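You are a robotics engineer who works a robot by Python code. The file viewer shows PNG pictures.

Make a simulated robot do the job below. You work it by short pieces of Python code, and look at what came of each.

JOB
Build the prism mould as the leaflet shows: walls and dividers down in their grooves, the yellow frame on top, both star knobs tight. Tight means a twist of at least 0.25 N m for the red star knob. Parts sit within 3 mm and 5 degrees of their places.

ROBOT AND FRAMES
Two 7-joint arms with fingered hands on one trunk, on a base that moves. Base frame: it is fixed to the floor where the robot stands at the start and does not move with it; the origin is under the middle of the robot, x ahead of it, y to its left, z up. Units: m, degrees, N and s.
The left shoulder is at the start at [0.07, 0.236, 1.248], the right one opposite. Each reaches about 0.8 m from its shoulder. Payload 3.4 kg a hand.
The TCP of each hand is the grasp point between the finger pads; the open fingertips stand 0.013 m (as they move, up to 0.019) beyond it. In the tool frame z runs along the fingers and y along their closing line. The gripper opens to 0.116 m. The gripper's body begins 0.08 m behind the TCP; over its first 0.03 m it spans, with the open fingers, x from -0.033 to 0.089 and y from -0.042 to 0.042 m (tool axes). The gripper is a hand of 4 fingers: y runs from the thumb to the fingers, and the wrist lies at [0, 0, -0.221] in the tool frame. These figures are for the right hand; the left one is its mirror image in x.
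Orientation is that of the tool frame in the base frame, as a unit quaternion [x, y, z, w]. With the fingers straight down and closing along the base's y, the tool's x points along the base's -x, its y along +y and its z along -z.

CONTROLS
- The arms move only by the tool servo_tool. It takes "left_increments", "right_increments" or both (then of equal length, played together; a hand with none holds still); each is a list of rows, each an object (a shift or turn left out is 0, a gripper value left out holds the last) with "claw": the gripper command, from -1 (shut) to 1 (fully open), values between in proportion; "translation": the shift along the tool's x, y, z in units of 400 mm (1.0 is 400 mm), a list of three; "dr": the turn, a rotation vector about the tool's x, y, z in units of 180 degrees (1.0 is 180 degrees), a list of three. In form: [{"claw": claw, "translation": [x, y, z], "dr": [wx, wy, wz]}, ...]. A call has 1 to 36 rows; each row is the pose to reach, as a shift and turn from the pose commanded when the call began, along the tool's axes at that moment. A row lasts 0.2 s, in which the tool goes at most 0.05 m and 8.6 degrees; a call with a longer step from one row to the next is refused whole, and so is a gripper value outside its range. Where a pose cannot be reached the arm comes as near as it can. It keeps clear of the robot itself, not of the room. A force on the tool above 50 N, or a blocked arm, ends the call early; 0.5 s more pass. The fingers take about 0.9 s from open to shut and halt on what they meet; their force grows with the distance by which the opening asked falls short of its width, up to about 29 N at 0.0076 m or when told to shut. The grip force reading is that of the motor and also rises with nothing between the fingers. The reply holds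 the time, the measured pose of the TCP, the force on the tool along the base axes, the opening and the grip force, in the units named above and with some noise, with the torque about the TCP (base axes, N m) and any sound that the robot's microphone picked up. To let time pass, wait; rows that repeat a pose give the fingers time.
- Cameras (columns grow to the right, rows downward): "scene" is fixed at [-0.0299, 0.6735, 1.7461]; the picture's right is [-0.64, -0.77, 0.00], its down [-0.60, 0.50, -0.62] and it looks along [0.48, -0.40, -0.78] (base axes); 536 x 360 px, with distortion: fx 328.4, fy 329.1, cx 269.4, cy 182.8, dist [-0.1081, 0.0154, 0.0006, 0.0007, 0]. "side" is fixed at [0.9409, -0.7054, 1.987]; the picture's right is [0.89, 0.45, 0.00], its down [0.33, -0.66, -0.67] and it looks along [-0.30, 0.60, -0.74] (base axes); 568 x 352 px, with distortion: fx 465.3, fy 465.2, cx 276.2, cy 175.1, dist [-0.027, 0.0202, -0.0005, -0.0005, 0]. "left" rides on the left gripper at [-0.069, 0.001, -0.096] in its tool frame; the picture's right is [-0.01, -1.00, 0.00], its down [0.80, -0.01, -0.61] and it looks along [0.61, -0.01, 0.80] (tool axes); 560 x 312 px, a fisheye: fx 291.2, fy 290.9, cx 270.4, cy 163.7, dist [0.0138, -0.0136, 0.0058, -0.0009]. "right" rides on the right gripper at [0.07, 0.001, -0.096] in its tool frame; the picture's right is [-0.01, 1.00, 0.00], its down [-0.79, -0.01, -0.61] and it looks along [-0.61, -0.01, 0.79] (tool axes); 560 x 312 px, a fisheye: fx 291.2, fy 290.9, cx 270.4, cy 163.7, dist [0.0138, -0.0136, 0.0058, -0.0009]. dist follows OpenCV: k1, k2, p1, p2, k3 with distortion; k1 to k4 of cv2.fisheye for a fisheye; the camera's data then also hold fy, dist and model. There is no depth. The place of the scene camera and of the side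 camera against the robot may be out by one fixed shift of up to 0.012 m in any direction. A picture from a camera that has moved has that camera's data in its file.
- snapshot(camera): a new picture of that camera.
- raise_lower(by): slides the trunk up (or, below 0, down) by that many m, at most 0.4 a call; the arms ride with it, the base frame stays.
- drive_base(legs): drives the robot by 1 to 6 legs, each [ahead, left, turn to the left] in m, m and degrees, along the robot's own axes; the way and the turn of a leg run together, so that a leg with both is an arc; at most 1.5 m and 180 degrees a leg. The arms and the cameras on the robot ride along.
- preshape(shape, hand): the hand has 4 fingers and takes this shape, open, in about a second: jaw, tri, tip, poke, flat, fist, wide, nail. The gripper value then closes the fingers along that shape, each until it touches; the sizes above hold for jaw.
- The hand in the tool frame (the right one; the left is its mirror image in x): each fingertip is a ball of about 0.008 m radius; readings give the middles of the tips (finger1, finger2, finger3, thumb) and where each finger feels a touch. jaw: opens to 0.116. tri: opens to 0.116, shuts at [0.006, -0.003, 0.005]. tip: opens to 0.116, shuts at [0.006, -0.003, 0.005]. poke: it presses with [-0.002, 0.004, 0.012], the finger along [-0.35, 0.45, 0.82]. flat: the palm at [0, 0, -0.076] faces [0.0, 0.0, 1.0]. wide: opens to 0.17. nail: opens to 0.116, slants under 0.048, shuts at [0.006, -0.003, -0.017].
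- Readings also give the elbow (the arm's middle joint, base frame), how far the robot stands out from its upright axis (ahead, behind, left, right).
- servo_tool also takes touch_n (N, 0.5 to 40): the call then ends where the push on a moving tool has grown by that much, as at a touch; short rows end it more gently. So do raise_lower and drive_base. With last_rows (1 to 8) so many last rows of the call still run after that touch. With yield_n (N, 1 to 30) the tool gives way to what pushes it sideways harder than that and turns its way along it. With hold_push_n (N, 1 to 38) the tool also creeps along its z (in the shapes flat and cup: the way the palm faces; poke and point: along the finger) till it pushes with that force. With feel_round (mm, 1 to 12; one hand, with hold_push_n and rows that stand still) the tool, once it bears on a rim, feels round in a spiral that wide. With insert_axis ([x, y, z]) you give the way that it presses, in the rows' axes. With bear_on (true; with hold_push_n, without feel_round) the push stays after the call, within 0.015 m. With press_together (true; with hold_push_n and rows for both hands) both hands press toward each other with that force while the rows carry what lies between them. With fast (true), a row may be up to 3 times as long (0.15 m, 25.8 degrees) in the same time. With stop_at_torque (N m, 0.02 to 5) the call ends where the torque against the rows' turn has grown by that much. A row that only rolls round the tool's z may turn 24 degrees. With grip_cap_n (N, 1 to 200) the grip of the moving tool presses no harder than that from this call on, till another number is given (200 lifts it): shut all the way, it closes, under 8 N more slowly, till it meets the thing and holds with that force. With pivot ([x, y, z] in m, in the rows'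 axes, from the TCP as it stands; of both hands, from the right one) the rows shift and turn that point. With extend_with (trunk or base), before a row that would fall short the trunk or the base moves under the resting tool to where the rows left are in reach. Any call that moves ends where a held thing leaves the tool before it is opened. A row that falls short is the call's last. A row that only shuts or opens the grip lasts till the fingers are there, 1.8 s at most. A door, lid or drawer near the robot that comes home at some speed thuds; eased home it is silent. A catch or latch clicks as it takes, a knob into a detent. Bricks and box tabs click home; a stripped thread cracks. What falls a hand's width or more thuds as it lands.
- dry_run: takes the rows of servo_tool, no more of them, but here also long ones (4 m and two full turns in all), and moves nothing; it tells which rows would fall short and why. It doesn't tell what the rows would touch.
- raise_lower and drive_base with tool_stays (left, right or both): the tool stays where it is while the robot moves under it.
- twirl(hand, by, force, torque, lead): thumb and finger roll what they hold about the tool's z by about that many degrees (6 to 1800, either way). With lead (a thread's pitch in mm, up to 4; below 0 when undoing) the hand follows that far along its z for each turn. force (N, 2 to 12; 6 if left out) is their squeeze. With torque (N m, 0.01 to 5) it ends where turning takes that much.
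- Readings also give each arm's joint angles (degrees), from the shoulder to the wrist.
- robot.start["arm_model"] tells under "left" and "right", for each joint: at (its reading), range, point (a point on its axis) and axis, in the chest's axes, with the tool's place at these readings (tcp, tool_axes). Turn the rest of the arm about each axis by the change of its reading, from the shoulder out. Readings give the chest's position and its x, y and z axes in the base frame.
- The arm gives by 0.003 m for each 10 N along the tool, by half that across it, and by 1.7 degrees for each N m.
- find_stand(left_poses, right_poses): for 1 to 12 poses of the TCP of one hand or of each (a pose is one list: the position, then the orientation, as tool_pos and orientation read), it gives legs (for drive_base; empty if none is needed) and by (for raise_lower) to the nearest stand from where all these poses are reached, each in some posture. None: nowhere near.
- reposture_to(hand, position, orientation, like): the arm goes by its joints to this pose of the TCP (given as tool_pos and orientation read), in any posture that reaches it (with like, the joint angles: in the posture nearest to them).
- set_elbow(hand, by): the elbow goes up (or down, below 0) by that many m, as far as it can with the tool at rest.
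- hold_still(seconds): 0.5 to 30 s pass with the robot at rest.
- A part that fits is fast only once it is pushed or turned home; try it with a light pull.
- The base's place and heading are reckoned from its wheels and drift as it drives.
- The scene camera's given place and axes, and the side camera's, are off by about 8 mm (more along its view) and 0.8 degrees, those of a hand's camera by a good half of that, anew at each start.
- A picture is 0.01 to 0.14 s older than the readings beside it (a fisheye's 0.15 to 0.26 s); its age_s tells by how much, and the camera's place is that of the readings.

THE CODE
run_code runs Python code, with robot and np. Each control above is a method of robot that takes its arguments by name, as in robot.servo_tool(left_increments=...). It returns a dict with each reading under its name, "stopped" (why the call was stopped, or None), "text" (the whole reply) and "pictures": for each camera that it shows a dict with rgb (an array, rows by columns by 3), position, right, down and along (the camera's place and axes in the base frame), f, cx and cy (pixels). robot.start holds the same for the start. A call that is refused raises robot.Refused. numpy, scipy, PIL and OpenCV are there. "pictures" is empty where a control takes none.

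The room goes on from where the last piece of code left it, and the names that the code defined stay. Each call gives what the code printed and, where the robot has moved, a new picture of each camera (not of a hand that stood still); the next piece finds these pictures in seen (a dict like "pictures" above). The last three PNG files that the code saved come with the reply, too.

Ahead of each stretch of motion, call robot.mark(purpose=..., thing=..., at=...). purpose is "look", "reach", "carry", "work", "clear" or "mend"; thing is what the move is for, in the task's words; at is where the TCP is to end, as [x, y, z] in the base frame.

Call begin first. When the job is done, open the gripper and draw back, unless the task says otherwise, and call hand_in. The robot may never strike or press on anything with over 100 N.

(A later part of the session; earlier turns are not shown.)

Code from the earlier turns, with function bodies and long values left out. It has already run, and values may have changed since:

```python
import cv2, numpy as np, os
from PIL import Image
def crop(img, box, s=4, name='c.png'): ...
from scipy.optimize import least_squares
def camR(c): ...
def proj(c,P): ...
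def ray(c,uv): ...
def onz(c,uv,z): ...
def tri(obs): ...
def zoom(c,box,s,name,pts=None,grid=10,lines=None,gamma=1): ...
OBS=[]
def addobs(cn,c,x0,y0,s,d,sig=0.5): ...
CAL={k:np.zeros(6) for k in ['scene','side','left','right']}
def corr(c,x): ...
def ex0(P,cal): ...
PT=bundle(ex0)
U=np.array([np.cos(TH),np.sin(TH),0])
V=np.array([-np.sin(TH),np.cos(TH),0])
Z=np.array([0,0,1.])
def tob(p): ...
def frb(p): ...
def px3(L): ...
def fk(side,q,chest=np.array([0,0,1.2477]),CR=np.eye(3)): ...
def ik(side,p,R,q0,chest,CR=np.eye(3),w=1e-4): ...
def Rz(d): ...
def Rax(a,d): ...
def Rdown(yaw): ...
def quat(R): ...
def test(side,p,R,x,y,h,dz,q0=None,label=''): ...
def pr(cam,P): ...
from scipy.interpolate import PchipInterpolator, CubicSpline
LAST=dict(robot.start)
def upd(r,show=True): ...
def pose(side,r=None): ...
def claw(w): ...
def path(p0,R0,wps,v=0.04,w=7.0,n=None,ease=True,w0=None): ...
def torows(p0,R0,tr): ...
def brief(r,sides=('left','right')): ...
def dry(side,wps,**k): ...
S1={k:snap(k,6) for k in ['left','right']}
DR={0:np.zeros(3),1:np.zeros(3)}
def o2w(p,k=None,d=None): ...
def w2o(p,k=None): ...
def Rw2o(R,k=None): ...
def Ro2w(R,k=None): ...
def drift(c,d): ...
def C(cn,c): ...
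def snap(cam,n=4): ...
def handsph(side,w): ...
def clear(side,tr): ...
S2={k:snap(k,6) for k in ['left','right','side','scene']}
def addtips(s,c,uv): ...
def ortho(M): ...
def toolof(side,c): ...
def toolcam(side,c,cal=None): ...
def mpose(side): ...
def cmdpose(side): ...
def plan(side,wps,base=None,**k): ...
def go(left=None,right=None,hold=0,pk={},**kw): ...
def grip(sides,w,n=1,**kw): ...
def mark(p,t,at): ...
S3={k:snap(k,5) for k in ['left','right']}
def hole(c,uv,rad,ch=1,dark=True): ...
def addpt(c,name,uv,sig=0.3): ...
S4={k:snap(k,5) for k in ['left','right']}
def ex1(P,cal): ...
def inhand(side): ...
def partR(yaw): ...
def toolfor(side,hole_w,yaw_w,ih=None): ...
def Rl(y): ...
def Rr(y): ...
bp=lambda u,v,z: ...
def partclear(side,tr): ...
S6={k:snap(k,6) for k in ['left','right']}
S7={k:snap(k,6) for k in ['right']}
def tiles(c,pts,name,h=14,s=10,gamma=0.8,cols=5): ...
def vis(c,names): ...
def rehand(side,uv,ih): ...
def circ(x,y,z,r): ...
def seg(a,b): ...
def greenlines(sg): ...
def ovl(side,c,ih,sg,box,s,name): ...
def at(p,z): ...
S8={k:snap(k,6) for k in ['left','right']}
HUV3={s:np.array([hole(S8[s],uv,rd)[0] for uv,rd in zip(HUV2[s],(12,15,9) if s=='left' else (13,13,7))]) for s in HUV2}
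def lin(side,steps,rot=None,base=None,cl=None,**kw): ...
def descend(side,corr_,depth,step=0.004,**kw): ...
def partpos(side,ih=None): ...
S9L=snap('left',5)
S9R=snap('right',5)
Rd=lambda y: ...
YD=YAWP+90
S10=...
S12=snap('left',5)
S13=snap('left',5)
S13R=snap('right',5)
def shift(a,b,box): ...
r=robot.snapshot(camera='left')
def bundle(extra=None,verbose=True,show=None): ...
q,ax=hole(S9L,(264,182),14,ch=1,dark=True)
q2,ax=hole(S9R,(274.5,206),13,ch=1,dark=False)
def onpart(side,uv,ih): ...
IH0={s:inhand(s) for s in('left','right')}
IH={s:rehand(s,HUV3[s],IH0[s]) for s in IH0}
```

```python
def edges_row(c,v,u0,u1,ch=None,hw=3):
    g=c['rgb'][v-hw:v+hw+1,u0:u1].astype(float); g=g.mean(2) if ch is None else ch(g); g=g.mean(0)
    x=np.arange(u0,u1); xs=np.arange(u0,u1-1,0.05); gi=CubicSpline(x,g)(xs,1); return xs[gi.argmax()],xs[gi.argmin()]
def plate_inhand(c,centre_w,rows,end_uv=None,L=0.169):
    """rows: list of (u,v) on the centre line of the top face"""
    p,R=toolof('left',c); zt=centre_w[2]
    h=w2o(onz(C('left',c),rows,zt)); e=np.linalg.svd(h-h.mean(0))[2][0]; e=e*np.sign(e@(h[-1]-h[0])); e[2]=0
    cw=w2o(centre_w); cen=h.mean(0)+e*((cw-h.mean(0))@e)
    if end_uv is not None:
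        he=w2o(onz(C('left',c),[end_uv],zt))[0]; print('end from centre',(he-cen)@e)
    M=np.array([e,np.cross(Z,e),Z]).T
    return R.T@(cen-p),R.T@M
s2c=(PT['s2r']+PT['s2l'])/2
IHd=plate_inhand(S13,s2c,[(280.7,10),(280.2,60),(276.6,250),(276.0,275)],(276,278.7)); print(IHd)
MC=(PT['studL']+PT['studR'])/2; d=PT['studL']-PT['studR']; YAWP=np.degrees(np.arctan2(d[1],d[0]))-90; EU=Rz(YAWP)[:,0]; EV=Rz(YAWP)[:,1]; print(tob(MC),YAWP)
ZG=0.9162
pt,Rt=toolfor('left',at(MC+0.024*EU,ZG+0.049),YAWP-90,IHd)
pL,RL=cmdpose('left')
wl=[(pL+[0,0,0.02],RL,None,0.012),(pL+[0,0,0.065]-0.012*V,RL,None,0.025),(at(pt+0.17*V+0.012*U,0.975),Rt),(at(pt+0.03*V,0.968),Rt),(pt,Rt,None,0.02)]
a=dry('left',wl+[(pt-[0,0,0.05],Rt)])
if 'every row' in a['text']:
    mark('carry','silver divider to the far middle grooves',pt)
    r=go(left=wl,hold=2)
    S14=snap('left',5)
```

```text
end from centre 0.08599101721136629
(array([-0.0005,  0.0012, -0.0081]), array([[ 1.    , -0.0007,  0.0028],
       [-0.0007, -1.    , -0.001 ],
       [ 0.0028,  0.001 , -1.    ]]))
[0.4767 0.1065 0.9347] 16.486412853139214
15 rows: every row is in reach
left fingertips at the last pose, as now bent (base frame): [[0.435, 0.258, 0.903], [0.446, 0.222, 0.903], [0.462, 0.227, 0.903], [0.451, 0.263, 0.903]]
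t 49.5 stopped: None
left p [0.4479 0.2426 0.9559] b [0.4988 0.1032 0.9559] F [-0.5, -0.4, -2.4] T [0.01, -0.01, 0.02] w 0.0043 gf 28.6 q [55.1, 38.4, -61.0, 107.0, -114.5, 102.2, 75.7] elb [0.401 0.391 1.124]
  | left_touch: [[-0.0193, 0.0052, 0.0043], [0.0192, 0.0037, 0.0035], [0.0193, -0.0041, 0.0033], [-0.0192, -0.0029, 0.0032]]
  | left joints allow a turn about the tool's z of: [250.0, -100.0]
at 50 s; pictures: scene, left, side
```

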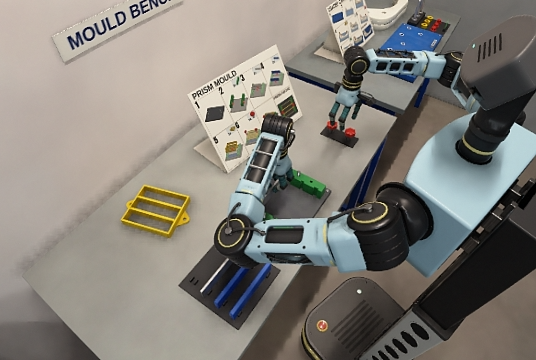

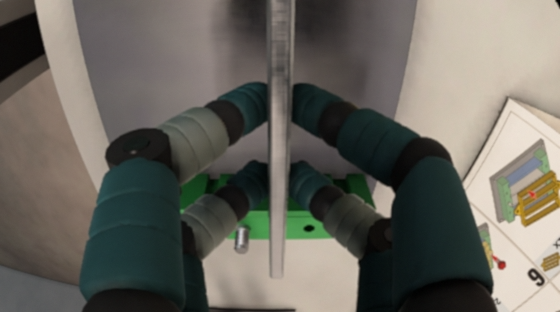

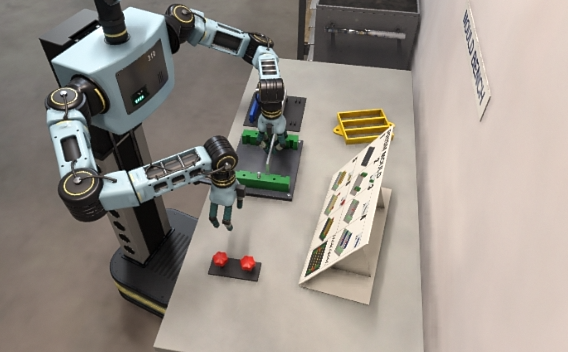

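```python
def greenw(S,sg):
    L=[circ(x,0,0,r) for x,r in((-.0482,.004),(0,.0055),(.0482,.004))]+[circ(0,0,0.0185,0.00375)]
    xs=[-.098,-.0818,-.0668,-.0298,-.0182,.0182,.0298,.0668,.0818,.098]; o=[(-.098,-.0132)]
    for i,x in enumerate(xs):
        if i in(0,9): o.append((x,.019))
        elif i%2: o+=[(x,.019),(x,.0132)]
        else: o+=[(x,.0132),(x,.019)]
    o+=[(.098,-.0132),(-.098,-.0132)]
    L.append(np.vstack([seg((a[0],a[1]*sg,0),(b[0],b[1]*sg,0)) for a,b in zip(o[:-1],o[1:])]))
    return [at(S,ZG)+l@np.array([EU,EV,Z]) for l in L]
def platew(ih,th=0.008,L=0.169,c=None):
    p,R=toolof('left',c); t,M=ih; out=[]
    for z in(0,-.04):
        q=[(-L/2,-th/2,z),(L/2,-th/2,z),(L/2,th/2,z),(-L/2,th/2,z),(-L/2,-th/2,z)]
        out.append(o2w(p+(np.vstack([seg(a,b) for a,b in zip(q[:-1],q[1:])])@M.T+t)@R.T))
    return out
def mouldview(c,ih,box,s,name,th=0.008,cam='left',hc=None):
    cc_=C(cam,c); Ls=greenw(PT['studR'],1)+greenw(PT['studL'],-1)+(platew(ih,th,c=hc or c) if ih else [])
    a=zoom(c,box,s,None,lines=[proj(cc_,l) for l in Ls],gamma=0.7,grid=10); b=zoom(c,box,s,None,gamma=0.7,grid=10)
    Image.fromarray(np.hstack([a,b])).save(name)
mouldview(S14,IHd,(225,185,335,290),7,'a.png')
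sd=snap('side',6); mouldview(sd,IHd,(230,120,305,200),10,'b.png',cam='side',hc=S14)
print(partpos('left',IHd), tob(MC+0.024*EU))
```

```text
[0.5016 0.1085 0.9665] [0.5007 0.1064 0.9347]
at 50 s; pictures: a.png, b.png
```

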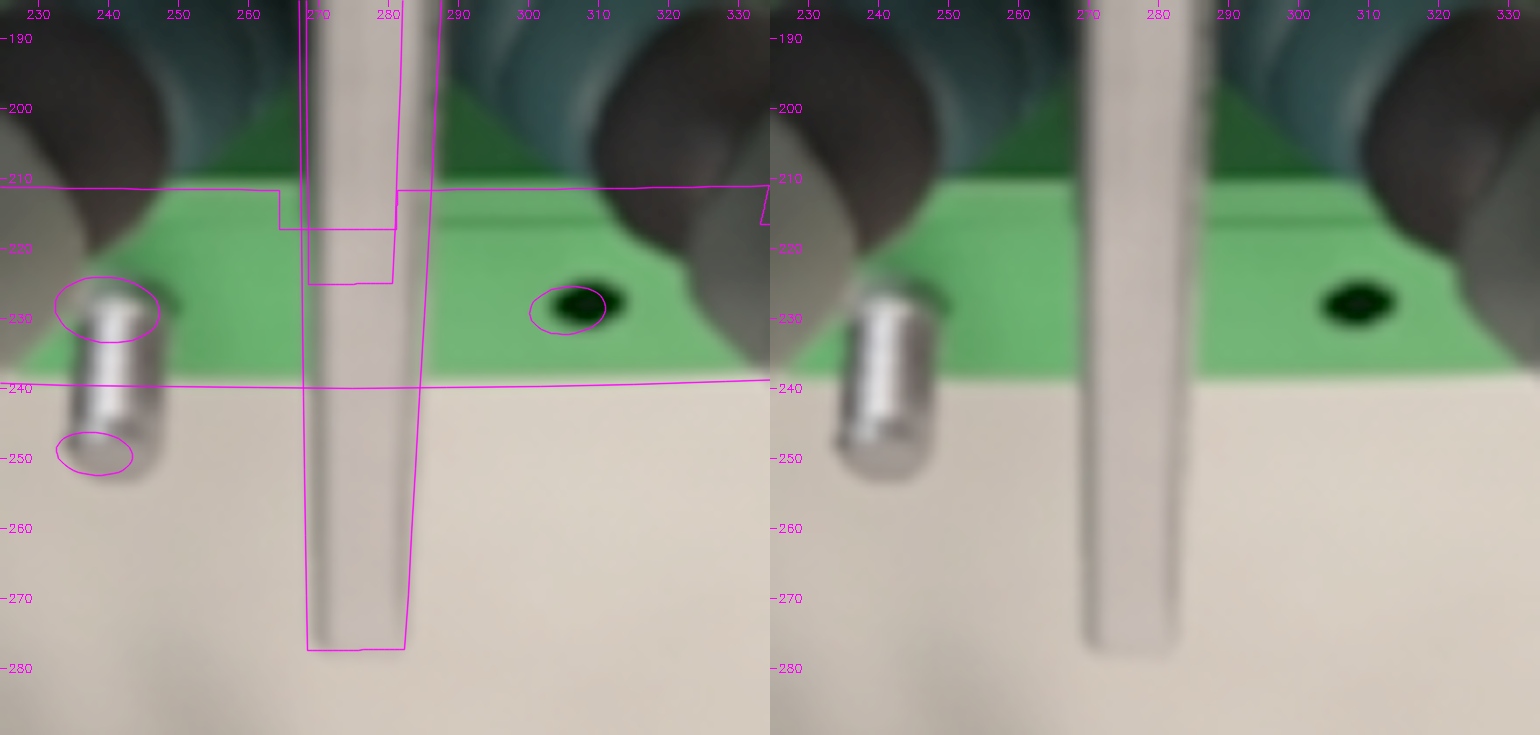

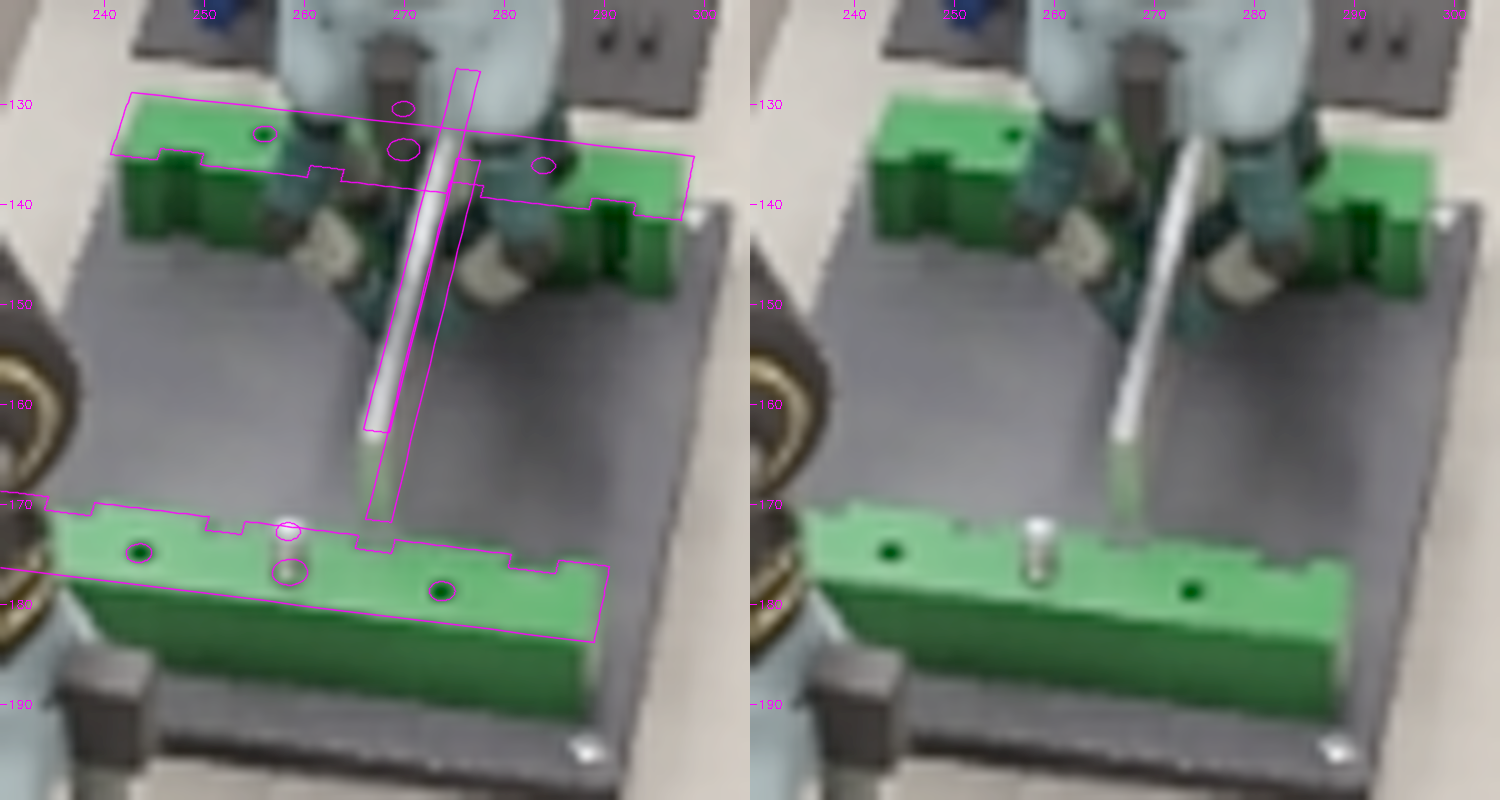

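```python
mark('carry','silver divider down in its grooves',pt-[0,0,0.049])
r=descend('left',(0.0002,-0.0002),0.053,touch_n=5); print(partpos('left',IHd))
```

```text
t 53.0 stopped: stopped in row 14 (left hand): the force on the tool changed by as much as was asked; the commanded pose now lies on the row's line, as far along as the tool got
left p [0.4483 0.2419 0.9073] b [0.499  0.1024 0.9073] F [-2.0, -1.4, -0.7] T [-0.01, 0.05, -0.02] w 0.0042 gf 28.8 q [51.2, 38.0, -64.2, 103.6, -119.0, 96.0, 73.7] elb [0.392 0.39  1.112]
  | left_touch: [[-0.019, 0.005, 0.0037], [0.0191, 0.005, 0.0039], [0.0192, -0.0023, 0.0039], [-0.019, -0.0033, 0.0039]]
  | left joints allow a turn about the tool's z of: [250.0, -110.0]
  | stopped in row 14 (left hand): the force on the tool changed by as much as was asked; the commanded pose now lies on the row's line, as far along as the tool got
[0.502  0.1066 0.9156]
at 53 s; pictures: scene, left, side
```

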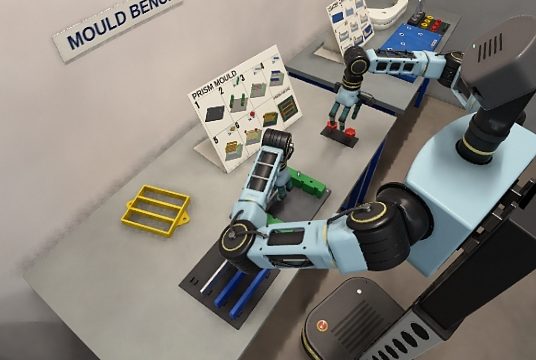

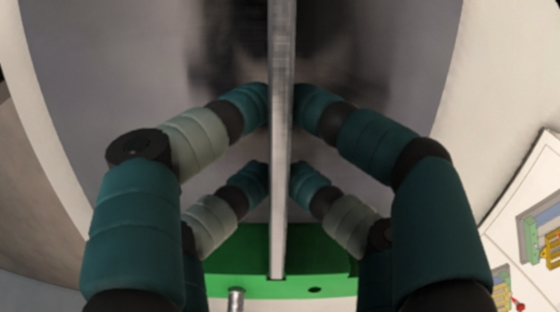

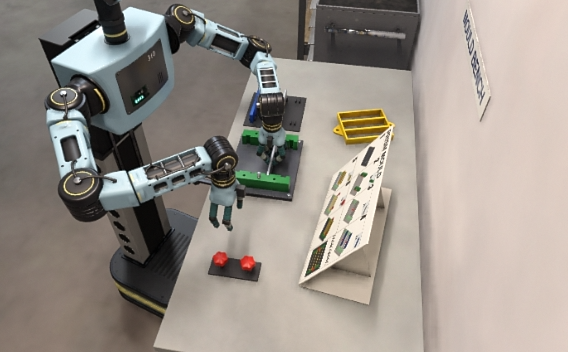

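```python
def release_and_reach(name,c,wopen,wrel=0.017):
    pL,RL=cmdpose('left')
    mark('clear',name[0],pL+[0,0,0.05]); grip(['left'],wrel)
    pre=w2o(at(c,0.935)+0.0005*U)
    wl=[(pL+[0,0,0.045],RL,wrel,0.022),(at((pL+pre)/2,0.968),Rd(YD),wopen),(pre+[0,0,0.015]-0.02*V,Rd(YD),wopen),(pre,Rd(YD),wopen,0.02)]
    a=dry('left',wl+[(pre-[0,0,0.04],Rd(YD))])
    if 'every row' in a['text']:
        mark('reach',name[1],pre); go(left=wl,hold=1)
        c_=snap('left',4); zoom(c_,(0,0,560,312),3,'a.png',pts=proj(C('left',c_),list(PT.values())),grid=20,gamma=0.8); return c_
S15=snap('left',4); mouldview(S15,IHd,(225,235,335,312),7,'b.png')
s1c=(PT['s1r']+PT['s1l'])/2
S16=release_and_reach(('silver divider','second silver divider'),s1c,0.02)
```

```text
t 54.0 stopped: None
left p [0.4485 0.2421 0.9072] b [0.4992 0.1026 0.9072] F [0.1, -0.3, -0.6] T [0.01, 0.02, 0.03] w 0.0175 gf 0.0 q [51.2, 38.1, -64.2, 103.7, -119.1, 96.0, 73.9] elb [0.392 0.39  1.112]
  | left joints allow a turn about the tool's z of: [250.0, -110.0]
left tips [[-0.0185, 0.0174, 0.0051], [0.0185, 0.0166, 0.0048], [0.0182, -0.0162, 0.0046], [-0.0186, -0.016, 0.0034]]
15 rows: every row is in reach
left fingertips at the last pose, as now bent (base frame): [[0.332, 0.531, 0.89], [0.343, 0.495, 0.89], [0.374, 0.504, 0.891], [0.364, 0.54, 0.891]]
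t 57.4 stopped: None
left p [0.3537 0.5181 0.9345] b [0.488  0.3942 0.9345] F [0.2, -0.4, 0.6] T [0.0, -0.02, 0.0] w 0.0206 gf 0.1 q [34.9, 97.2, -55.1, 119.2, -94.7, 69.4, 41.6] elb [0.255 0.565 1.264]
  | left joints allow a turn about the tool's z of: [210.0, -130.0]
at 57 s; pictures: scene, left, side, b.png, a.png
```

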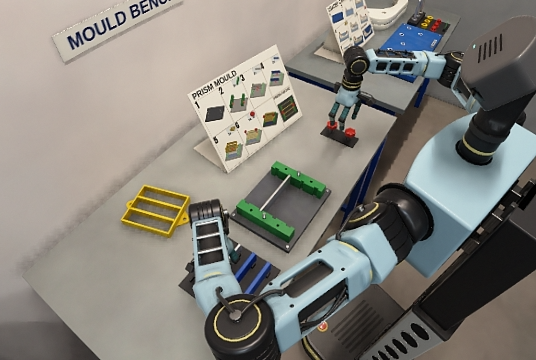

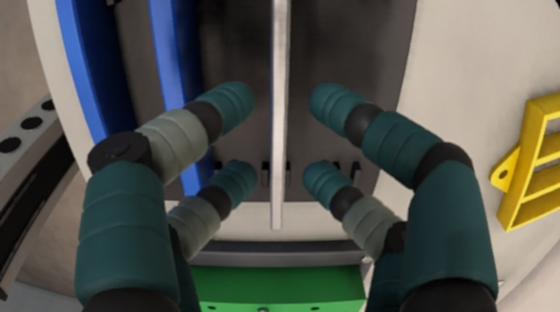

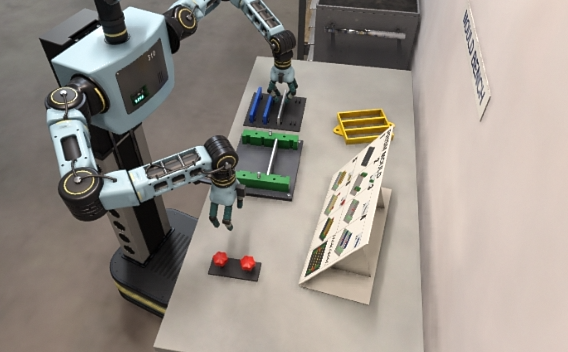

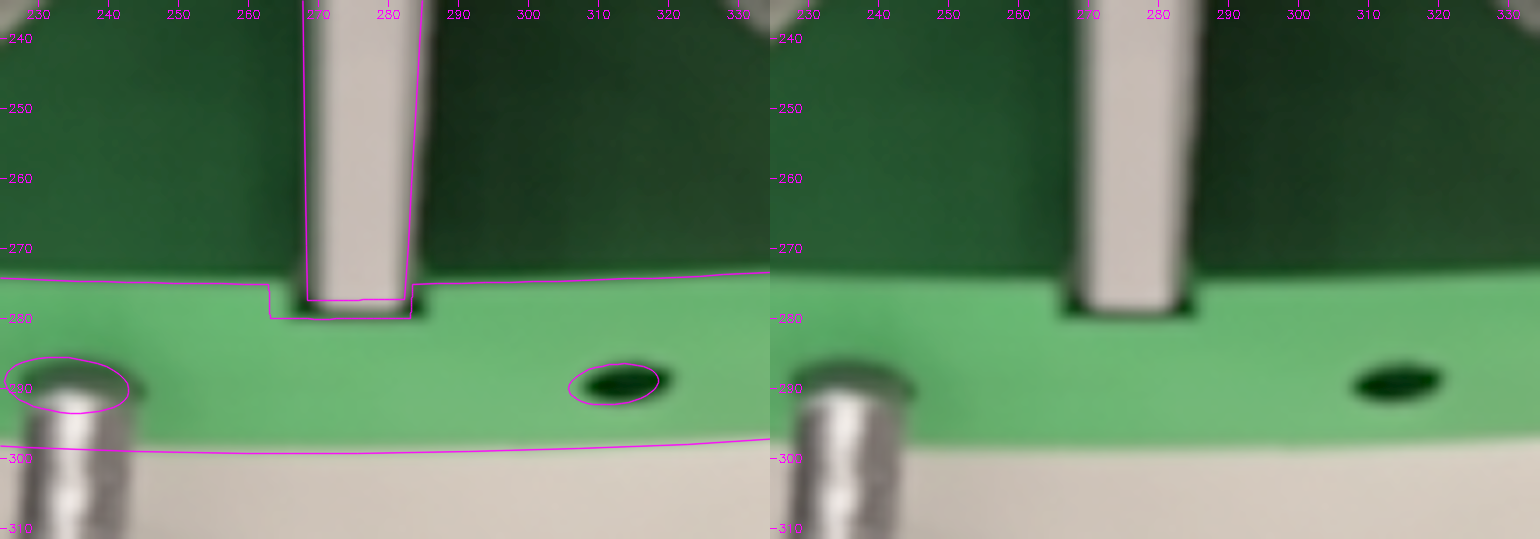

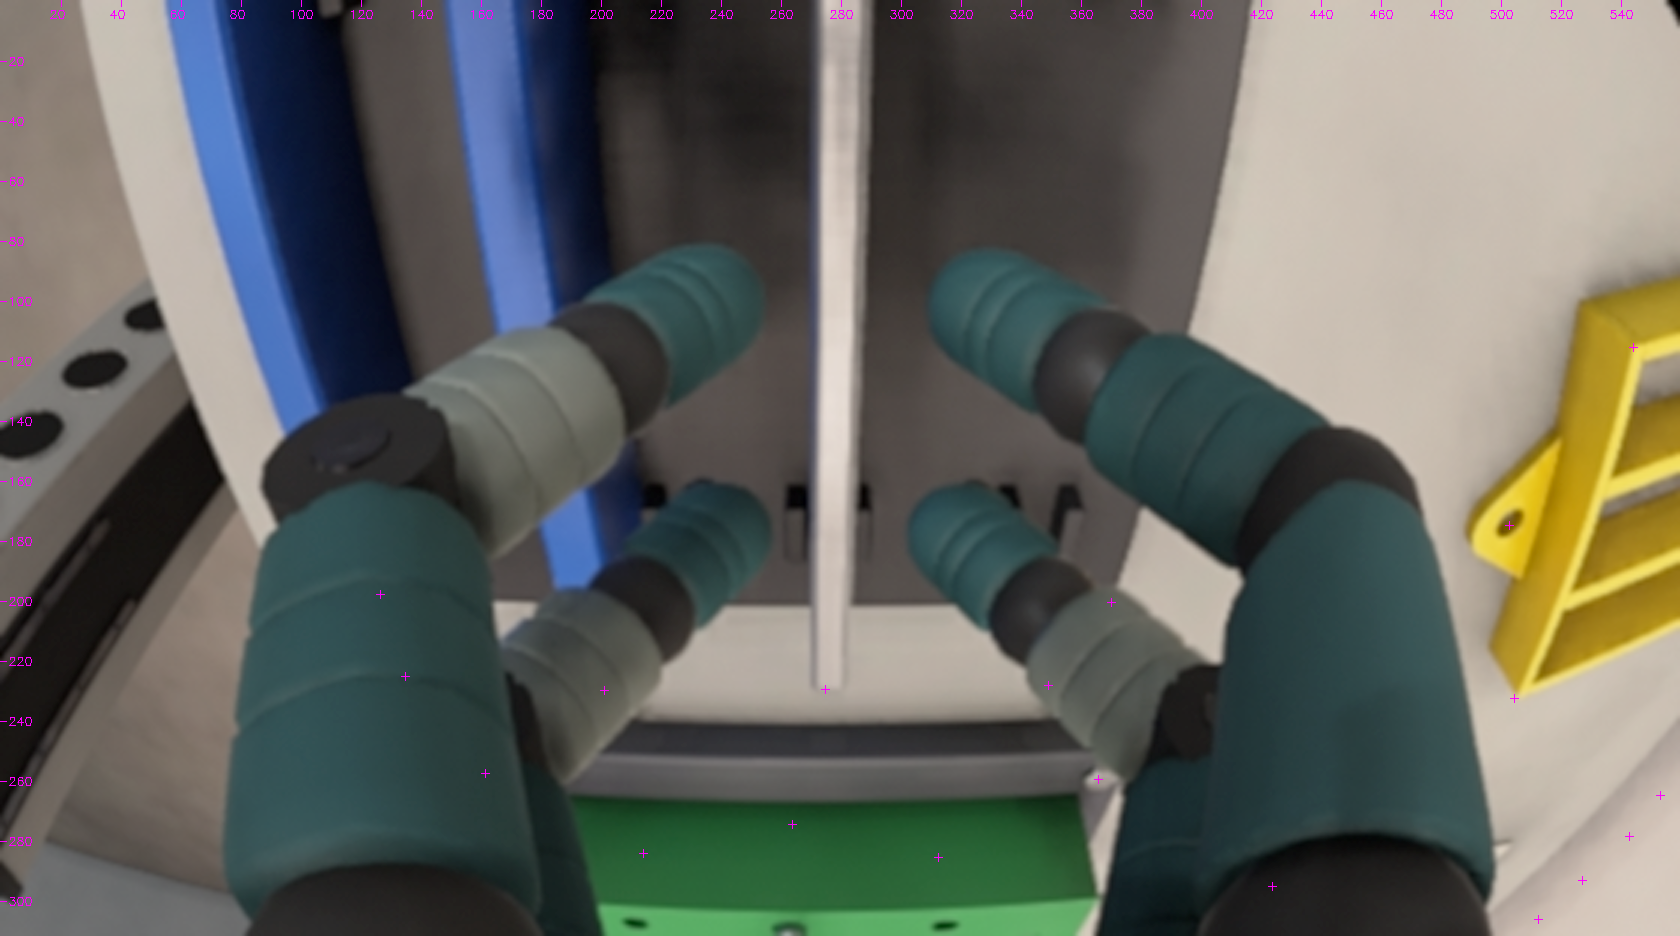

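```python
def pick_plate(name,c):
    pg=w2o(at(c,0.897)+0.0006*U-0.0005*V); mark('reach',name,pg)
    go(left=[(pg,Rd(YD),None,0.014)]); r=grip(['left'],0.0); return snap('left',5)
def carry_plate(name,ih,du):
    pt,Rt=toolfor('left',at(MC+du*EU,ZG+0.049),YAWP-90,ih); pL,RL=cmdpose('left')
    dd=pt-pL
    wl=[(pL+[0,0,0.02],RL,None,0.012),(pL+[0,0,0.065]+0.04*dd*[1,1,0],RL,None,0.025),(at(pL+0.42*dd,0.978),Rt),(at(pL+0.88*dd,0.972),Rt),(pt,Rt,None,0.02)]
    a=dry('left',wl+[(pt-[0,0,0.05],Rt)])
    if 'every row' in a['text']:
        mark('carry',name,pt); go(left=wl,hold=2); return snap('left',5),pt
S17=pick_plate('second silver divider',s1c)
print('shift to first grip',shift(S13,S17,(262,255,292,285)),shift(S13,S17,(255,5,305,70)))
a=zoom(S13,(240,0,320,312),4,None,grid=20,gamma=0.8); b=zoom(S17,(240,0,320,312),4,None,grid=20,gamma=0.8); Image.fromarray(np.hstack([a,b])).save('b.png')
print(tob(o2w(toolof('left',S17)[0])),tob(s1c))
if 0.002<LAST['left_grip_width']<0.008:
    IHd2=IHd
    S18,pt=carry_plate('silver divider to the near middle grooves',IHd2,-0.024)
    mouldview(S18,IHd2,(225,185,335,290),7,'a.png'); print(partpos('left',IHd2),tob(MC-0.024*EU))
```

```text
t 58.8 stopped: None
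left p [0.3524 0.5171 0.8961] b [0.4865 0.3936 0.8961] F [0.4, 0.5, 0.6] T [-0.04, 0.02, -0.02] w 0.0206 gf 0.0 q [31.9, 93.6, -57.5, 116.6, -99.1, 65.7, 42.7] elb [0.267 0.562 1.247]
  | left joints allow a turn about the tool's z of: [210.0, -130.0]
t 60.1 stopped: None
left p [0.3534 0.5154 0.8953] b [0.4869 0.3917 0.8953] F [-0.1, -0.1, -0.1] T [-0.04, 0.0, -0.01] w 0.0058 gf 28.9 q [31.9, 93.4, -57.6, 116.5, -99.2, 65.5, 42.7] elb [0.267 0.562 1.247]
  | left_touch: [[-0.0197, 0.0035, 0.0032], [0.0186, 0.0035, 0.0034], [0.0189, -0.005, 0.0041], [-0.0197, -0.0052, 0.0025]]
  | left joints allow a turn about the tool's z of: [210.0, -130.0]
left tips [[-0.0191, 0.0068, 0.0039], [0.0188, 0.0068, 0.0033], [0.0194, -0.01, 0.0046], [-0.0189, -0.0103, 0.0031]]
shift to first grip [ 3.829  -0.6696] [ 7.77   -0.0991]
[0.4897 0.3953 0.8982] [0.4879 0.3966 0.9046]
15 rows: every row is in reach
left fingertips at the last pose, as now bent (base frame): [[0.391, 0.245, 0.903], [0.401, 0.209, 0.904], [0.418, 0.214, 0.904], [0.407, 0.25, 0.904]]
t 64.1 stopped: None
left p [0.4029 0.2291 0.9582] b [0.4518 0.1033 0.9582] F [0.1, -0.6, -2.1] T [0.02, -0.02, -0.02] w 0.0058 gf 28.1 q [54.5, 40.7, -63.9, 117.1, -113.4, 102.3, 84.4] elb [0.396 0.397 1.124]
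  | left_touch: [[-0.0189, 0.0036, 0.0037], [0.0188, 0.0024, 0.0038], [0.0192, -0.0049, 0.0047], [-0.0195, -0.0052, 0.0036]]
  | left joints allow a turn about the tool's z of: [260.0, -90.0]
[0.4555 0.1061 0.9667] [0.4527 0.1066 0.9347]
at 64 s; pictures: scene, left, side, b.png, a.png
```

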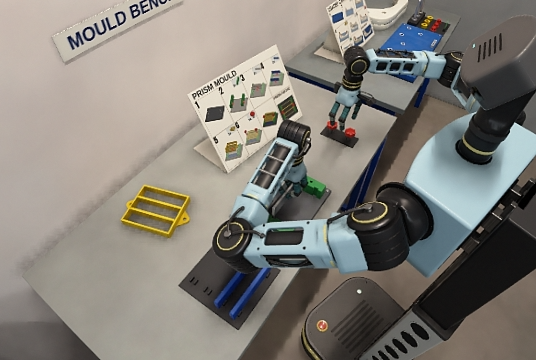

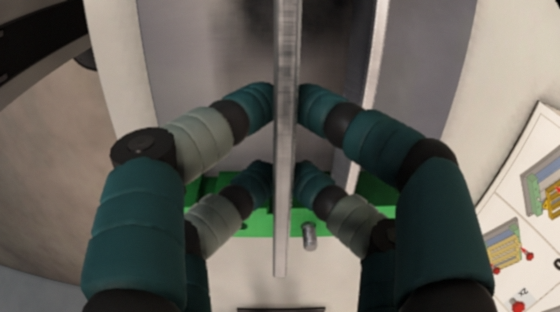

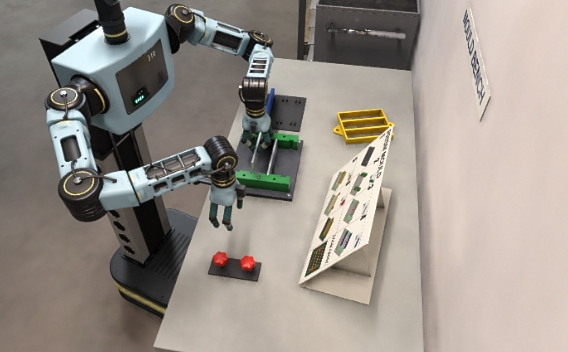

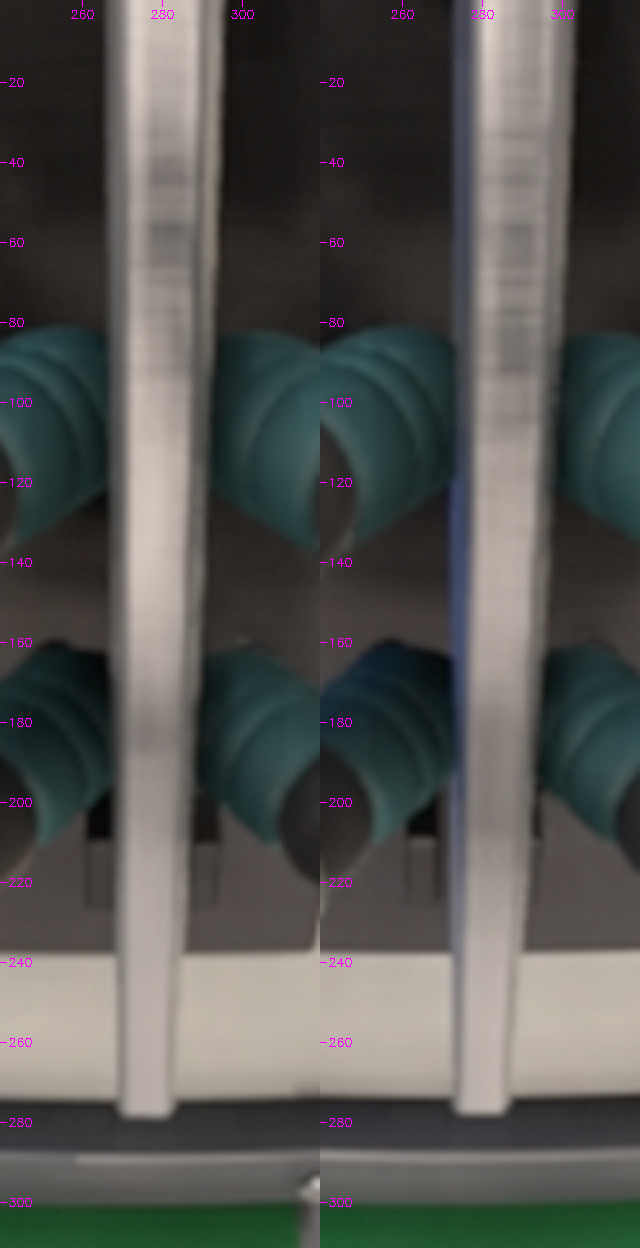

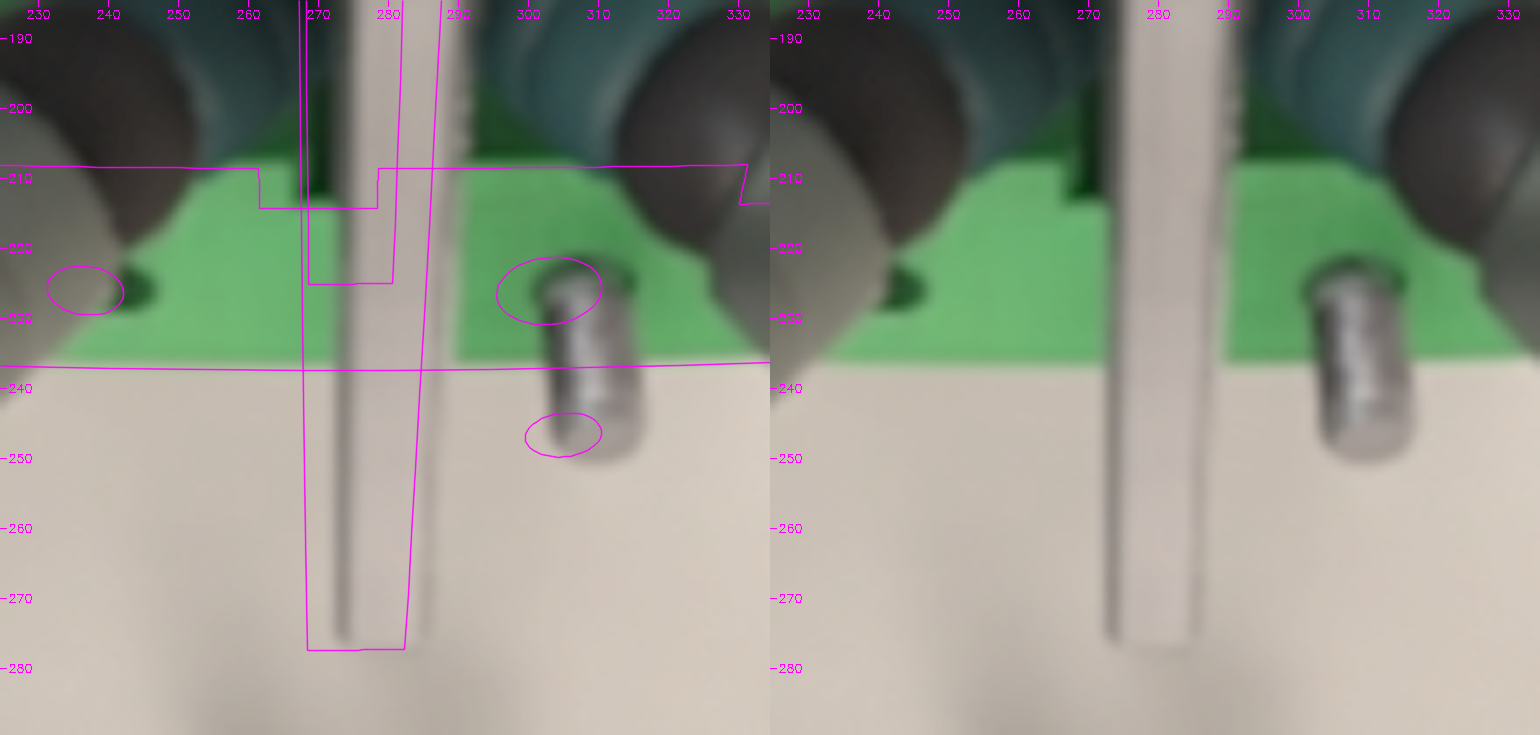

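```python
mark('carry','second silver divider down in its grooves',pt-[0,0,0.049])
r=descend('left',(-0.0025,0.0002),0.053,touch_n=5); print(partpos('left',IHd))
S19=snap('left',4); mouldview(S19,IHd,(225,235,335,312),7,'b.png')
```

```text
t 67.8 stopped: stopped in row 14 (left hand): the force on the tool changed by as much as was asked; the commanded pose now lies on the row's line, as far along as the tool got
left p [0.4009 0.2276 0.9077] b [0.4495 0.1024 0.9077] F [3.0, 0.7, -0.5] T [-0.04, -0.01, -0.03] w 0.0058 gf 29.0 q [50.1, 40.8, -67.8, 114.3, -119.2, 96.1, 82.6] elb [0.384 0.404 1.111]
  | left_touch: [[-0.0191, 0.0037, 0.0036], [0.0193, 0.003, 0.004], [0.019, -0.0055, 0.004], [-0.0198, -0.0054, 0.003]]
  | left joints allow a turn about the tool's z of: [260.0, -100.0]
  | stopped in row 14 (left hand): the force on the tool changed by as much as was asked; the commanded pose now lies on the row's line, as far along as the tool got
[0.4516 0.1068 0.9173]
at 68 s; pictures: scene, left, side, b.png
```

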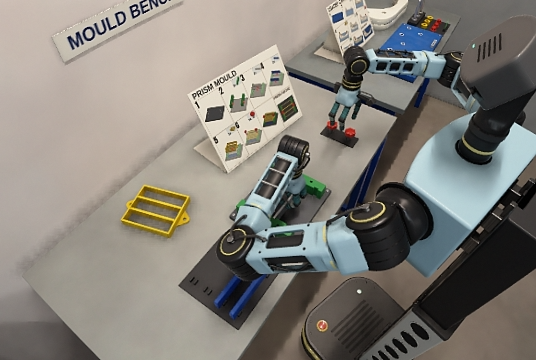

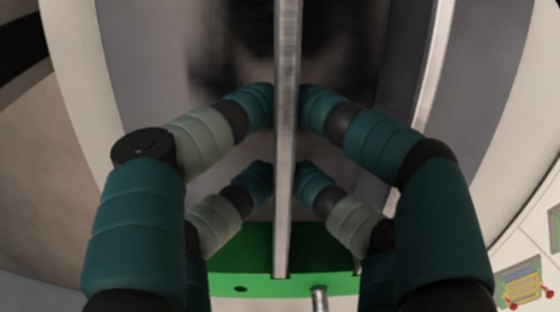

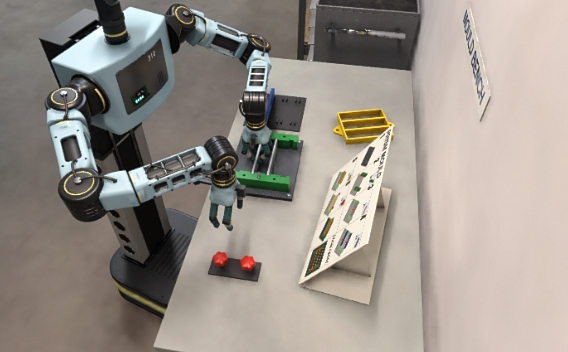

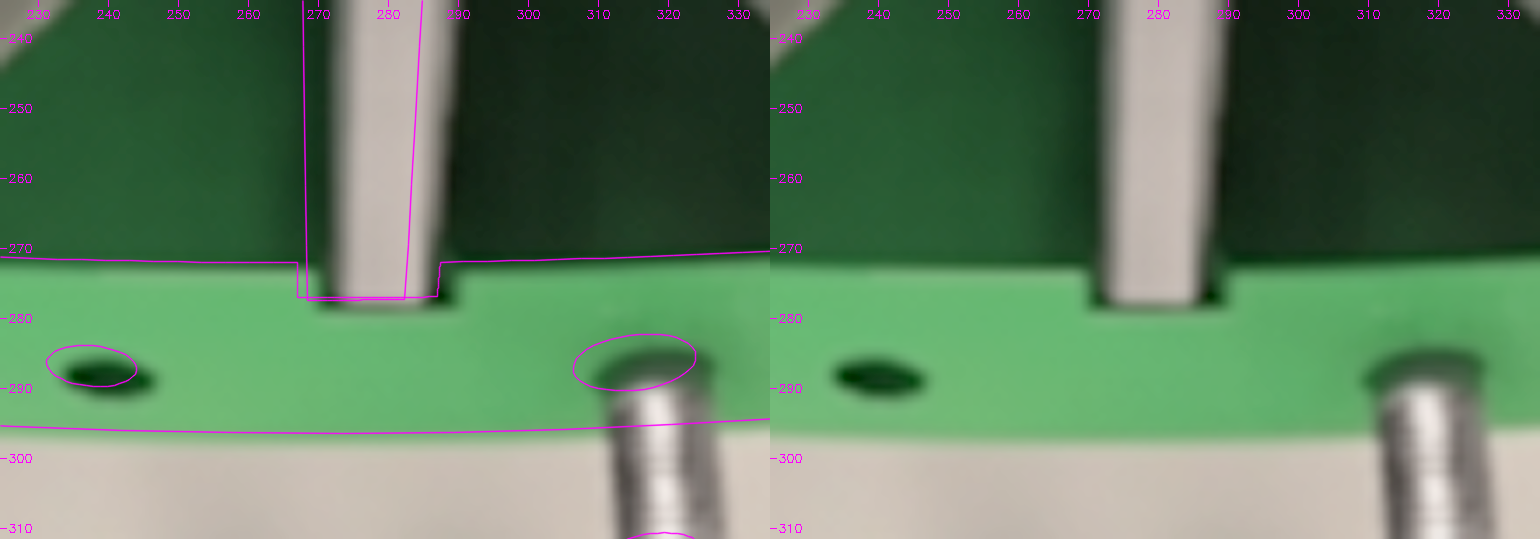

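```python
b2c=(PT['b2r']+PT['b2l'])/2; b2c=b2c+0.0004*V; print(tob(b2c))
S20=release_and_reach(('second silver divider','blue wall'),b2c,0.023)
```

```text
[0.4385 0.3965 0.9048]
t 69.2 stopped: None
left p [0.4009 0.228  0.9075] b [0.4496 0.1028 0.9075] F [-0.3, 0.1, -0.5] T [-0.04, 0.01, -0.01] w 0.0157 gf 0.0 q [50.1, 40.8, -67.8, 114.2, -119.2, 96.1, 82.6] elb [0.384 0.404 1.109]
  | left joints allow a turn about the tool's z of: [260.0, -100.0]
left tips [[-0.0188, 0.0159, 0.0056], [0.0196, 0.016, 0.0054], [0.019, -0.0162, 0.0062], [-0.0193, -0.0158, 0.0056]]
14 rows: every row is in reach
left fingertips at the last pose, as now bent (base frame): [[0.286, 0.517, 0.89], [0.296, 0.481, 0.89], [0.327, 0.49, 0.89], [0.316, 0.526, 0.89]]
t 73.2 stopped: None
left p [0.306  0.5035 0.9338] b [0.4381 0.3939 0.9338] F [0.4, -0.5, 0.1] T [0.01, 0.02, 0.02] w 0.0222 gf 0.0 q [36.4, 106.3, -62.0, 130.0, -95.5, 62.8, 45.4] elb [0.229 0.569 1.298]
  | left joints allow a turn about the tool's z of: [210.0, -120.0]
at 73 s; pictures: scene, left, side, a.png
```

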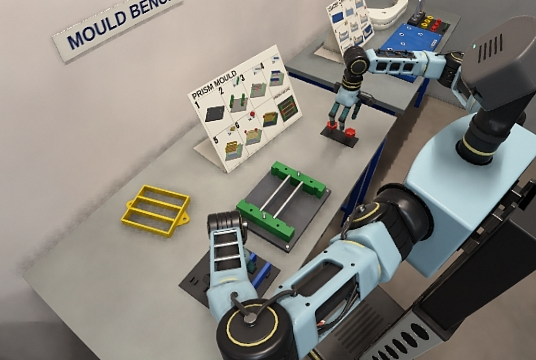

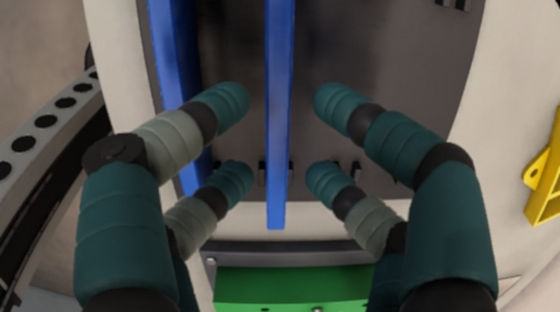

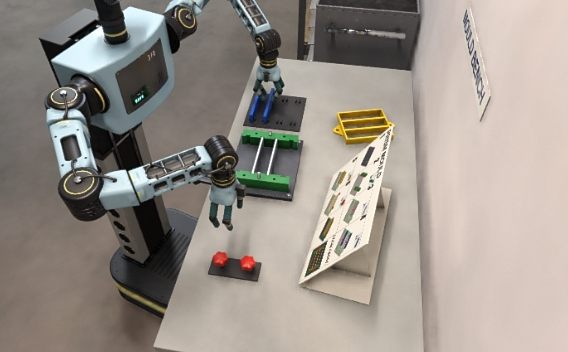

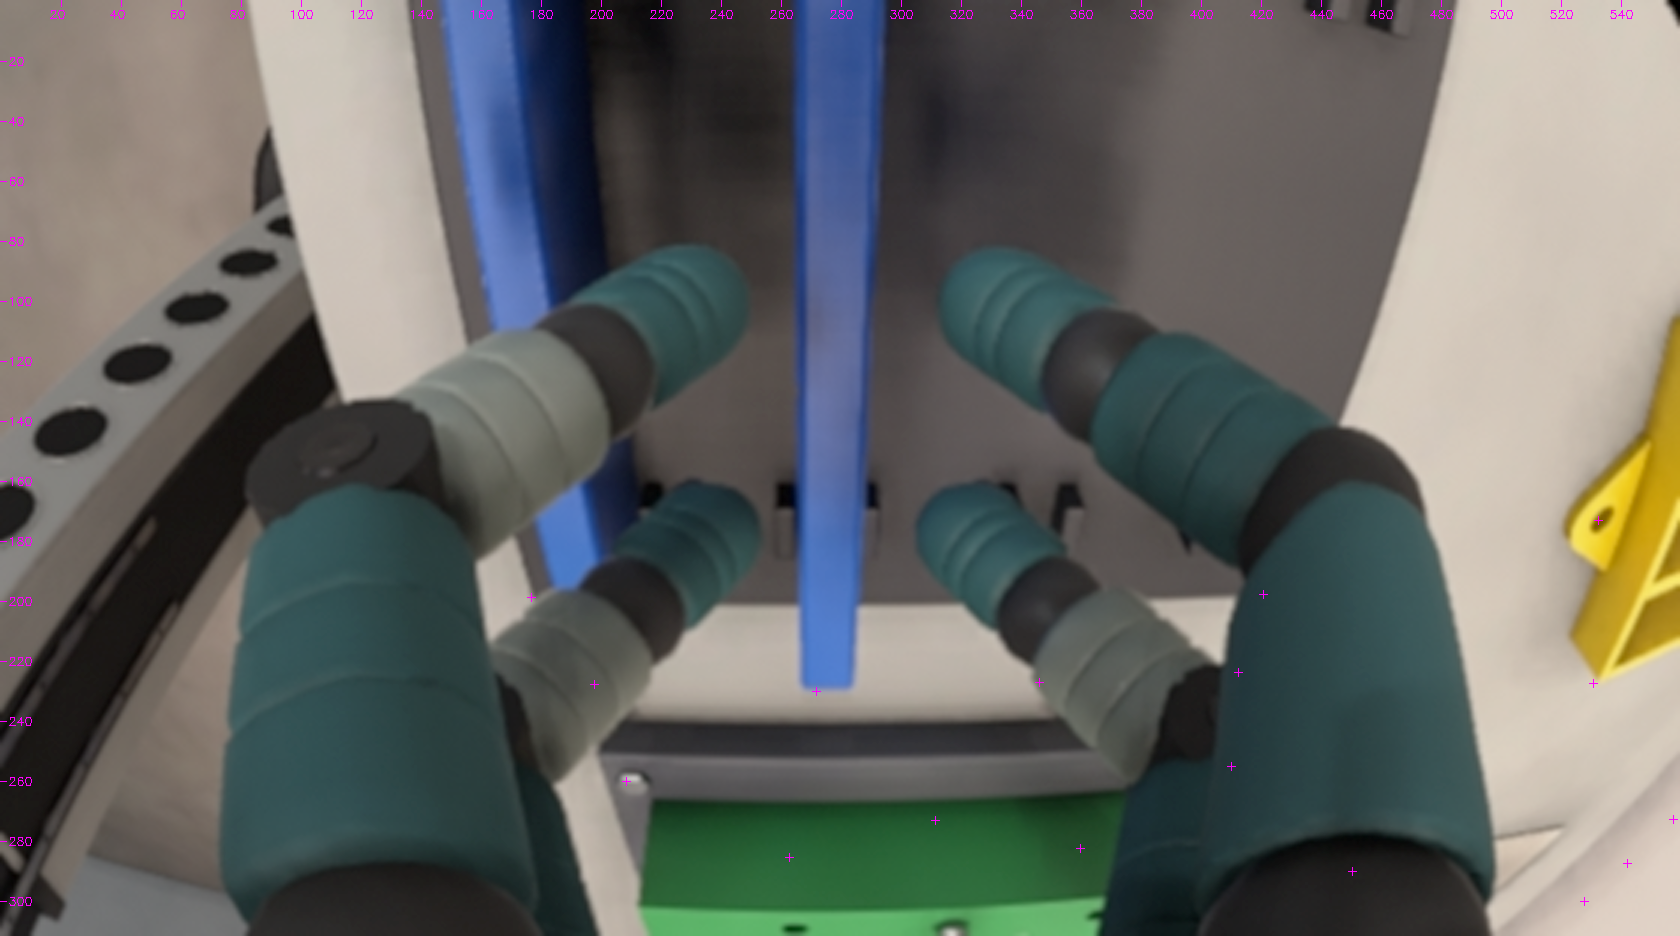

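```python
def blue_inhand(c):
    tc=toolcam('left',c); bl=lambda g:g[...,2]-0.5*(g[...,0]+g[...,1])
    rows=[(np.mean(edges_row(c,v,250,315,bl)),v) for v in(8,35,60,245,258,268)]
    u=int(round(rows[-1][0])); g=bl(c['rgb'][268:290,u-4:u+5].astype(float)).mean(1); xs=np.arange(268,289,0.05); ve=xs[CubicSpline(np.arange(268,290),g)(xs,1).argmin()]
    t,M=IHd; r=ray(tc,rows+[(rows[-1][0],ve)]); n=M[:,2]; h=tc['position']+r*(((t-tc['position'])@n)/(r@n))[:,None]
    k=np.polyfit(h[:-1,0],h[:-1,1],1); e=np.array([1,k[0],0]); e-=n*(e@n); e/=np.linalg.norm(e)
    t2=t.copy(); t2[1]=np.polyval(k,t[0]); print('rows',np.round(rows,1).T[0],'end',ve,'y',t2[1],'yaw',np.degrees(k[0]))
    return t2,np.array([e,np.cross(n,e),n]).T
S21=pick_plate('blue wall',b2c)
if 0.006<LAST['left_grip_width']<0.014:
    IHb=blue_inhand(S21)
    S22,pt=carry_plate('blue wall to the far outer grooves',IHb,0.0743+0.0003)
    blue_inhand(S22)
    mouldview(S22,IHb,(215,185,325,290),7,'a.png',th=0.011); print(partpos('left',IHb),tob(MC+0.0743*EU))
    sd=snap('side',6); mouldview(sd,IHb,(235,120,310,200),10,'b.png',cam='side',hc=S22,th=0.011)
```

```text
t 74.7 stopped: None
left p [0.3058 0.5031 0.8964] b [0.4378 0.3936 0.8964] F [0.1, 0.6, -0.4] T [-0.03, -0.02, 0.02] w 0.0223 gf 0.1 q [33.0, 101.9, -64.8, 126.8, -101.3, 58.9, 47.5] elb [0.241 0.568 1.279]
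  | left joints allow a turn about the tool's z of: [220.0, -120.0]
t 76.2 stopped: None
left p [0.3067 0.5035 0.8954] b [0.4388 0.3937 0.8954] F [1.0, 0.0, -1.0] T [0.02, -0.03, 0.01] w 0.008 gf 29.6 q [32.9, 101.8, -64.8, 126.8, -101.4, 58.9, 47.5] elb [0.242 0.565 1.28 ]
  | left_touch: [[-0.0195, 0.0063, 0.0046], [0.0192, 0.0061, 0.0038], [0.0185, -0.0057, 0.0038], [-0.0188, -0.007, 0.0033]]
  | left joints allow a turn about the tool's z of: [220.0, -120.0]
left tips [[-0.0186, 0.0113, 0.0037], [0.0189, 0.0109, 0.0031], [0.019, -0.0097, 0.0048], [-0.0183, -0.0102, 0.0043]]
rows [281.  280.7 279.7 276.8 276.8 276.5] end 281.150000000003 y 0.000846048086545441 yaw -0.1432776315415862
16 rows: every row is in reach
left fingertips at the last pose, as now bent (base frame): [[0.481, 0.271, 0.903], [0.492, 0.235, 0.903], [0.512, 0.241, 0.903], [0.501, 0.277, 0.903]]
t 80.3 stopped: None
left p [0.4974 0.2559 0.9554] b [0.55   0.1017 0.9554] F [0.1, -0.4, -2.0] T [0.01, -0.02, 0.02] w 0.0083 gf 29.0 q [58.4, 34.9, -60.7, 94.6, -115.2, 100.7, 67.4] elb [0.406 0.368 1.134]
  | left_touch: [[-0.0187, 0.0058, 0.0041], [0.0193, 0.006, 0.0046], [0.0194, -0.006, 0.0042], [-0.0192, -0.006, 0.0043]]
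  | left joints allow a turn about the tool's z of: [240.0, -110.0]
rows [281.7 281.6 281.4 277.4 277.1 276.8] end 280.15000000000276 y 0.0005671713429950298 yaw -0.08843646713571851
[0.5507 0.1062 0.9652] [0.551  0.1061 0.9347]
at 80 s; pictures: scene, left, side, a.png, b.png
```

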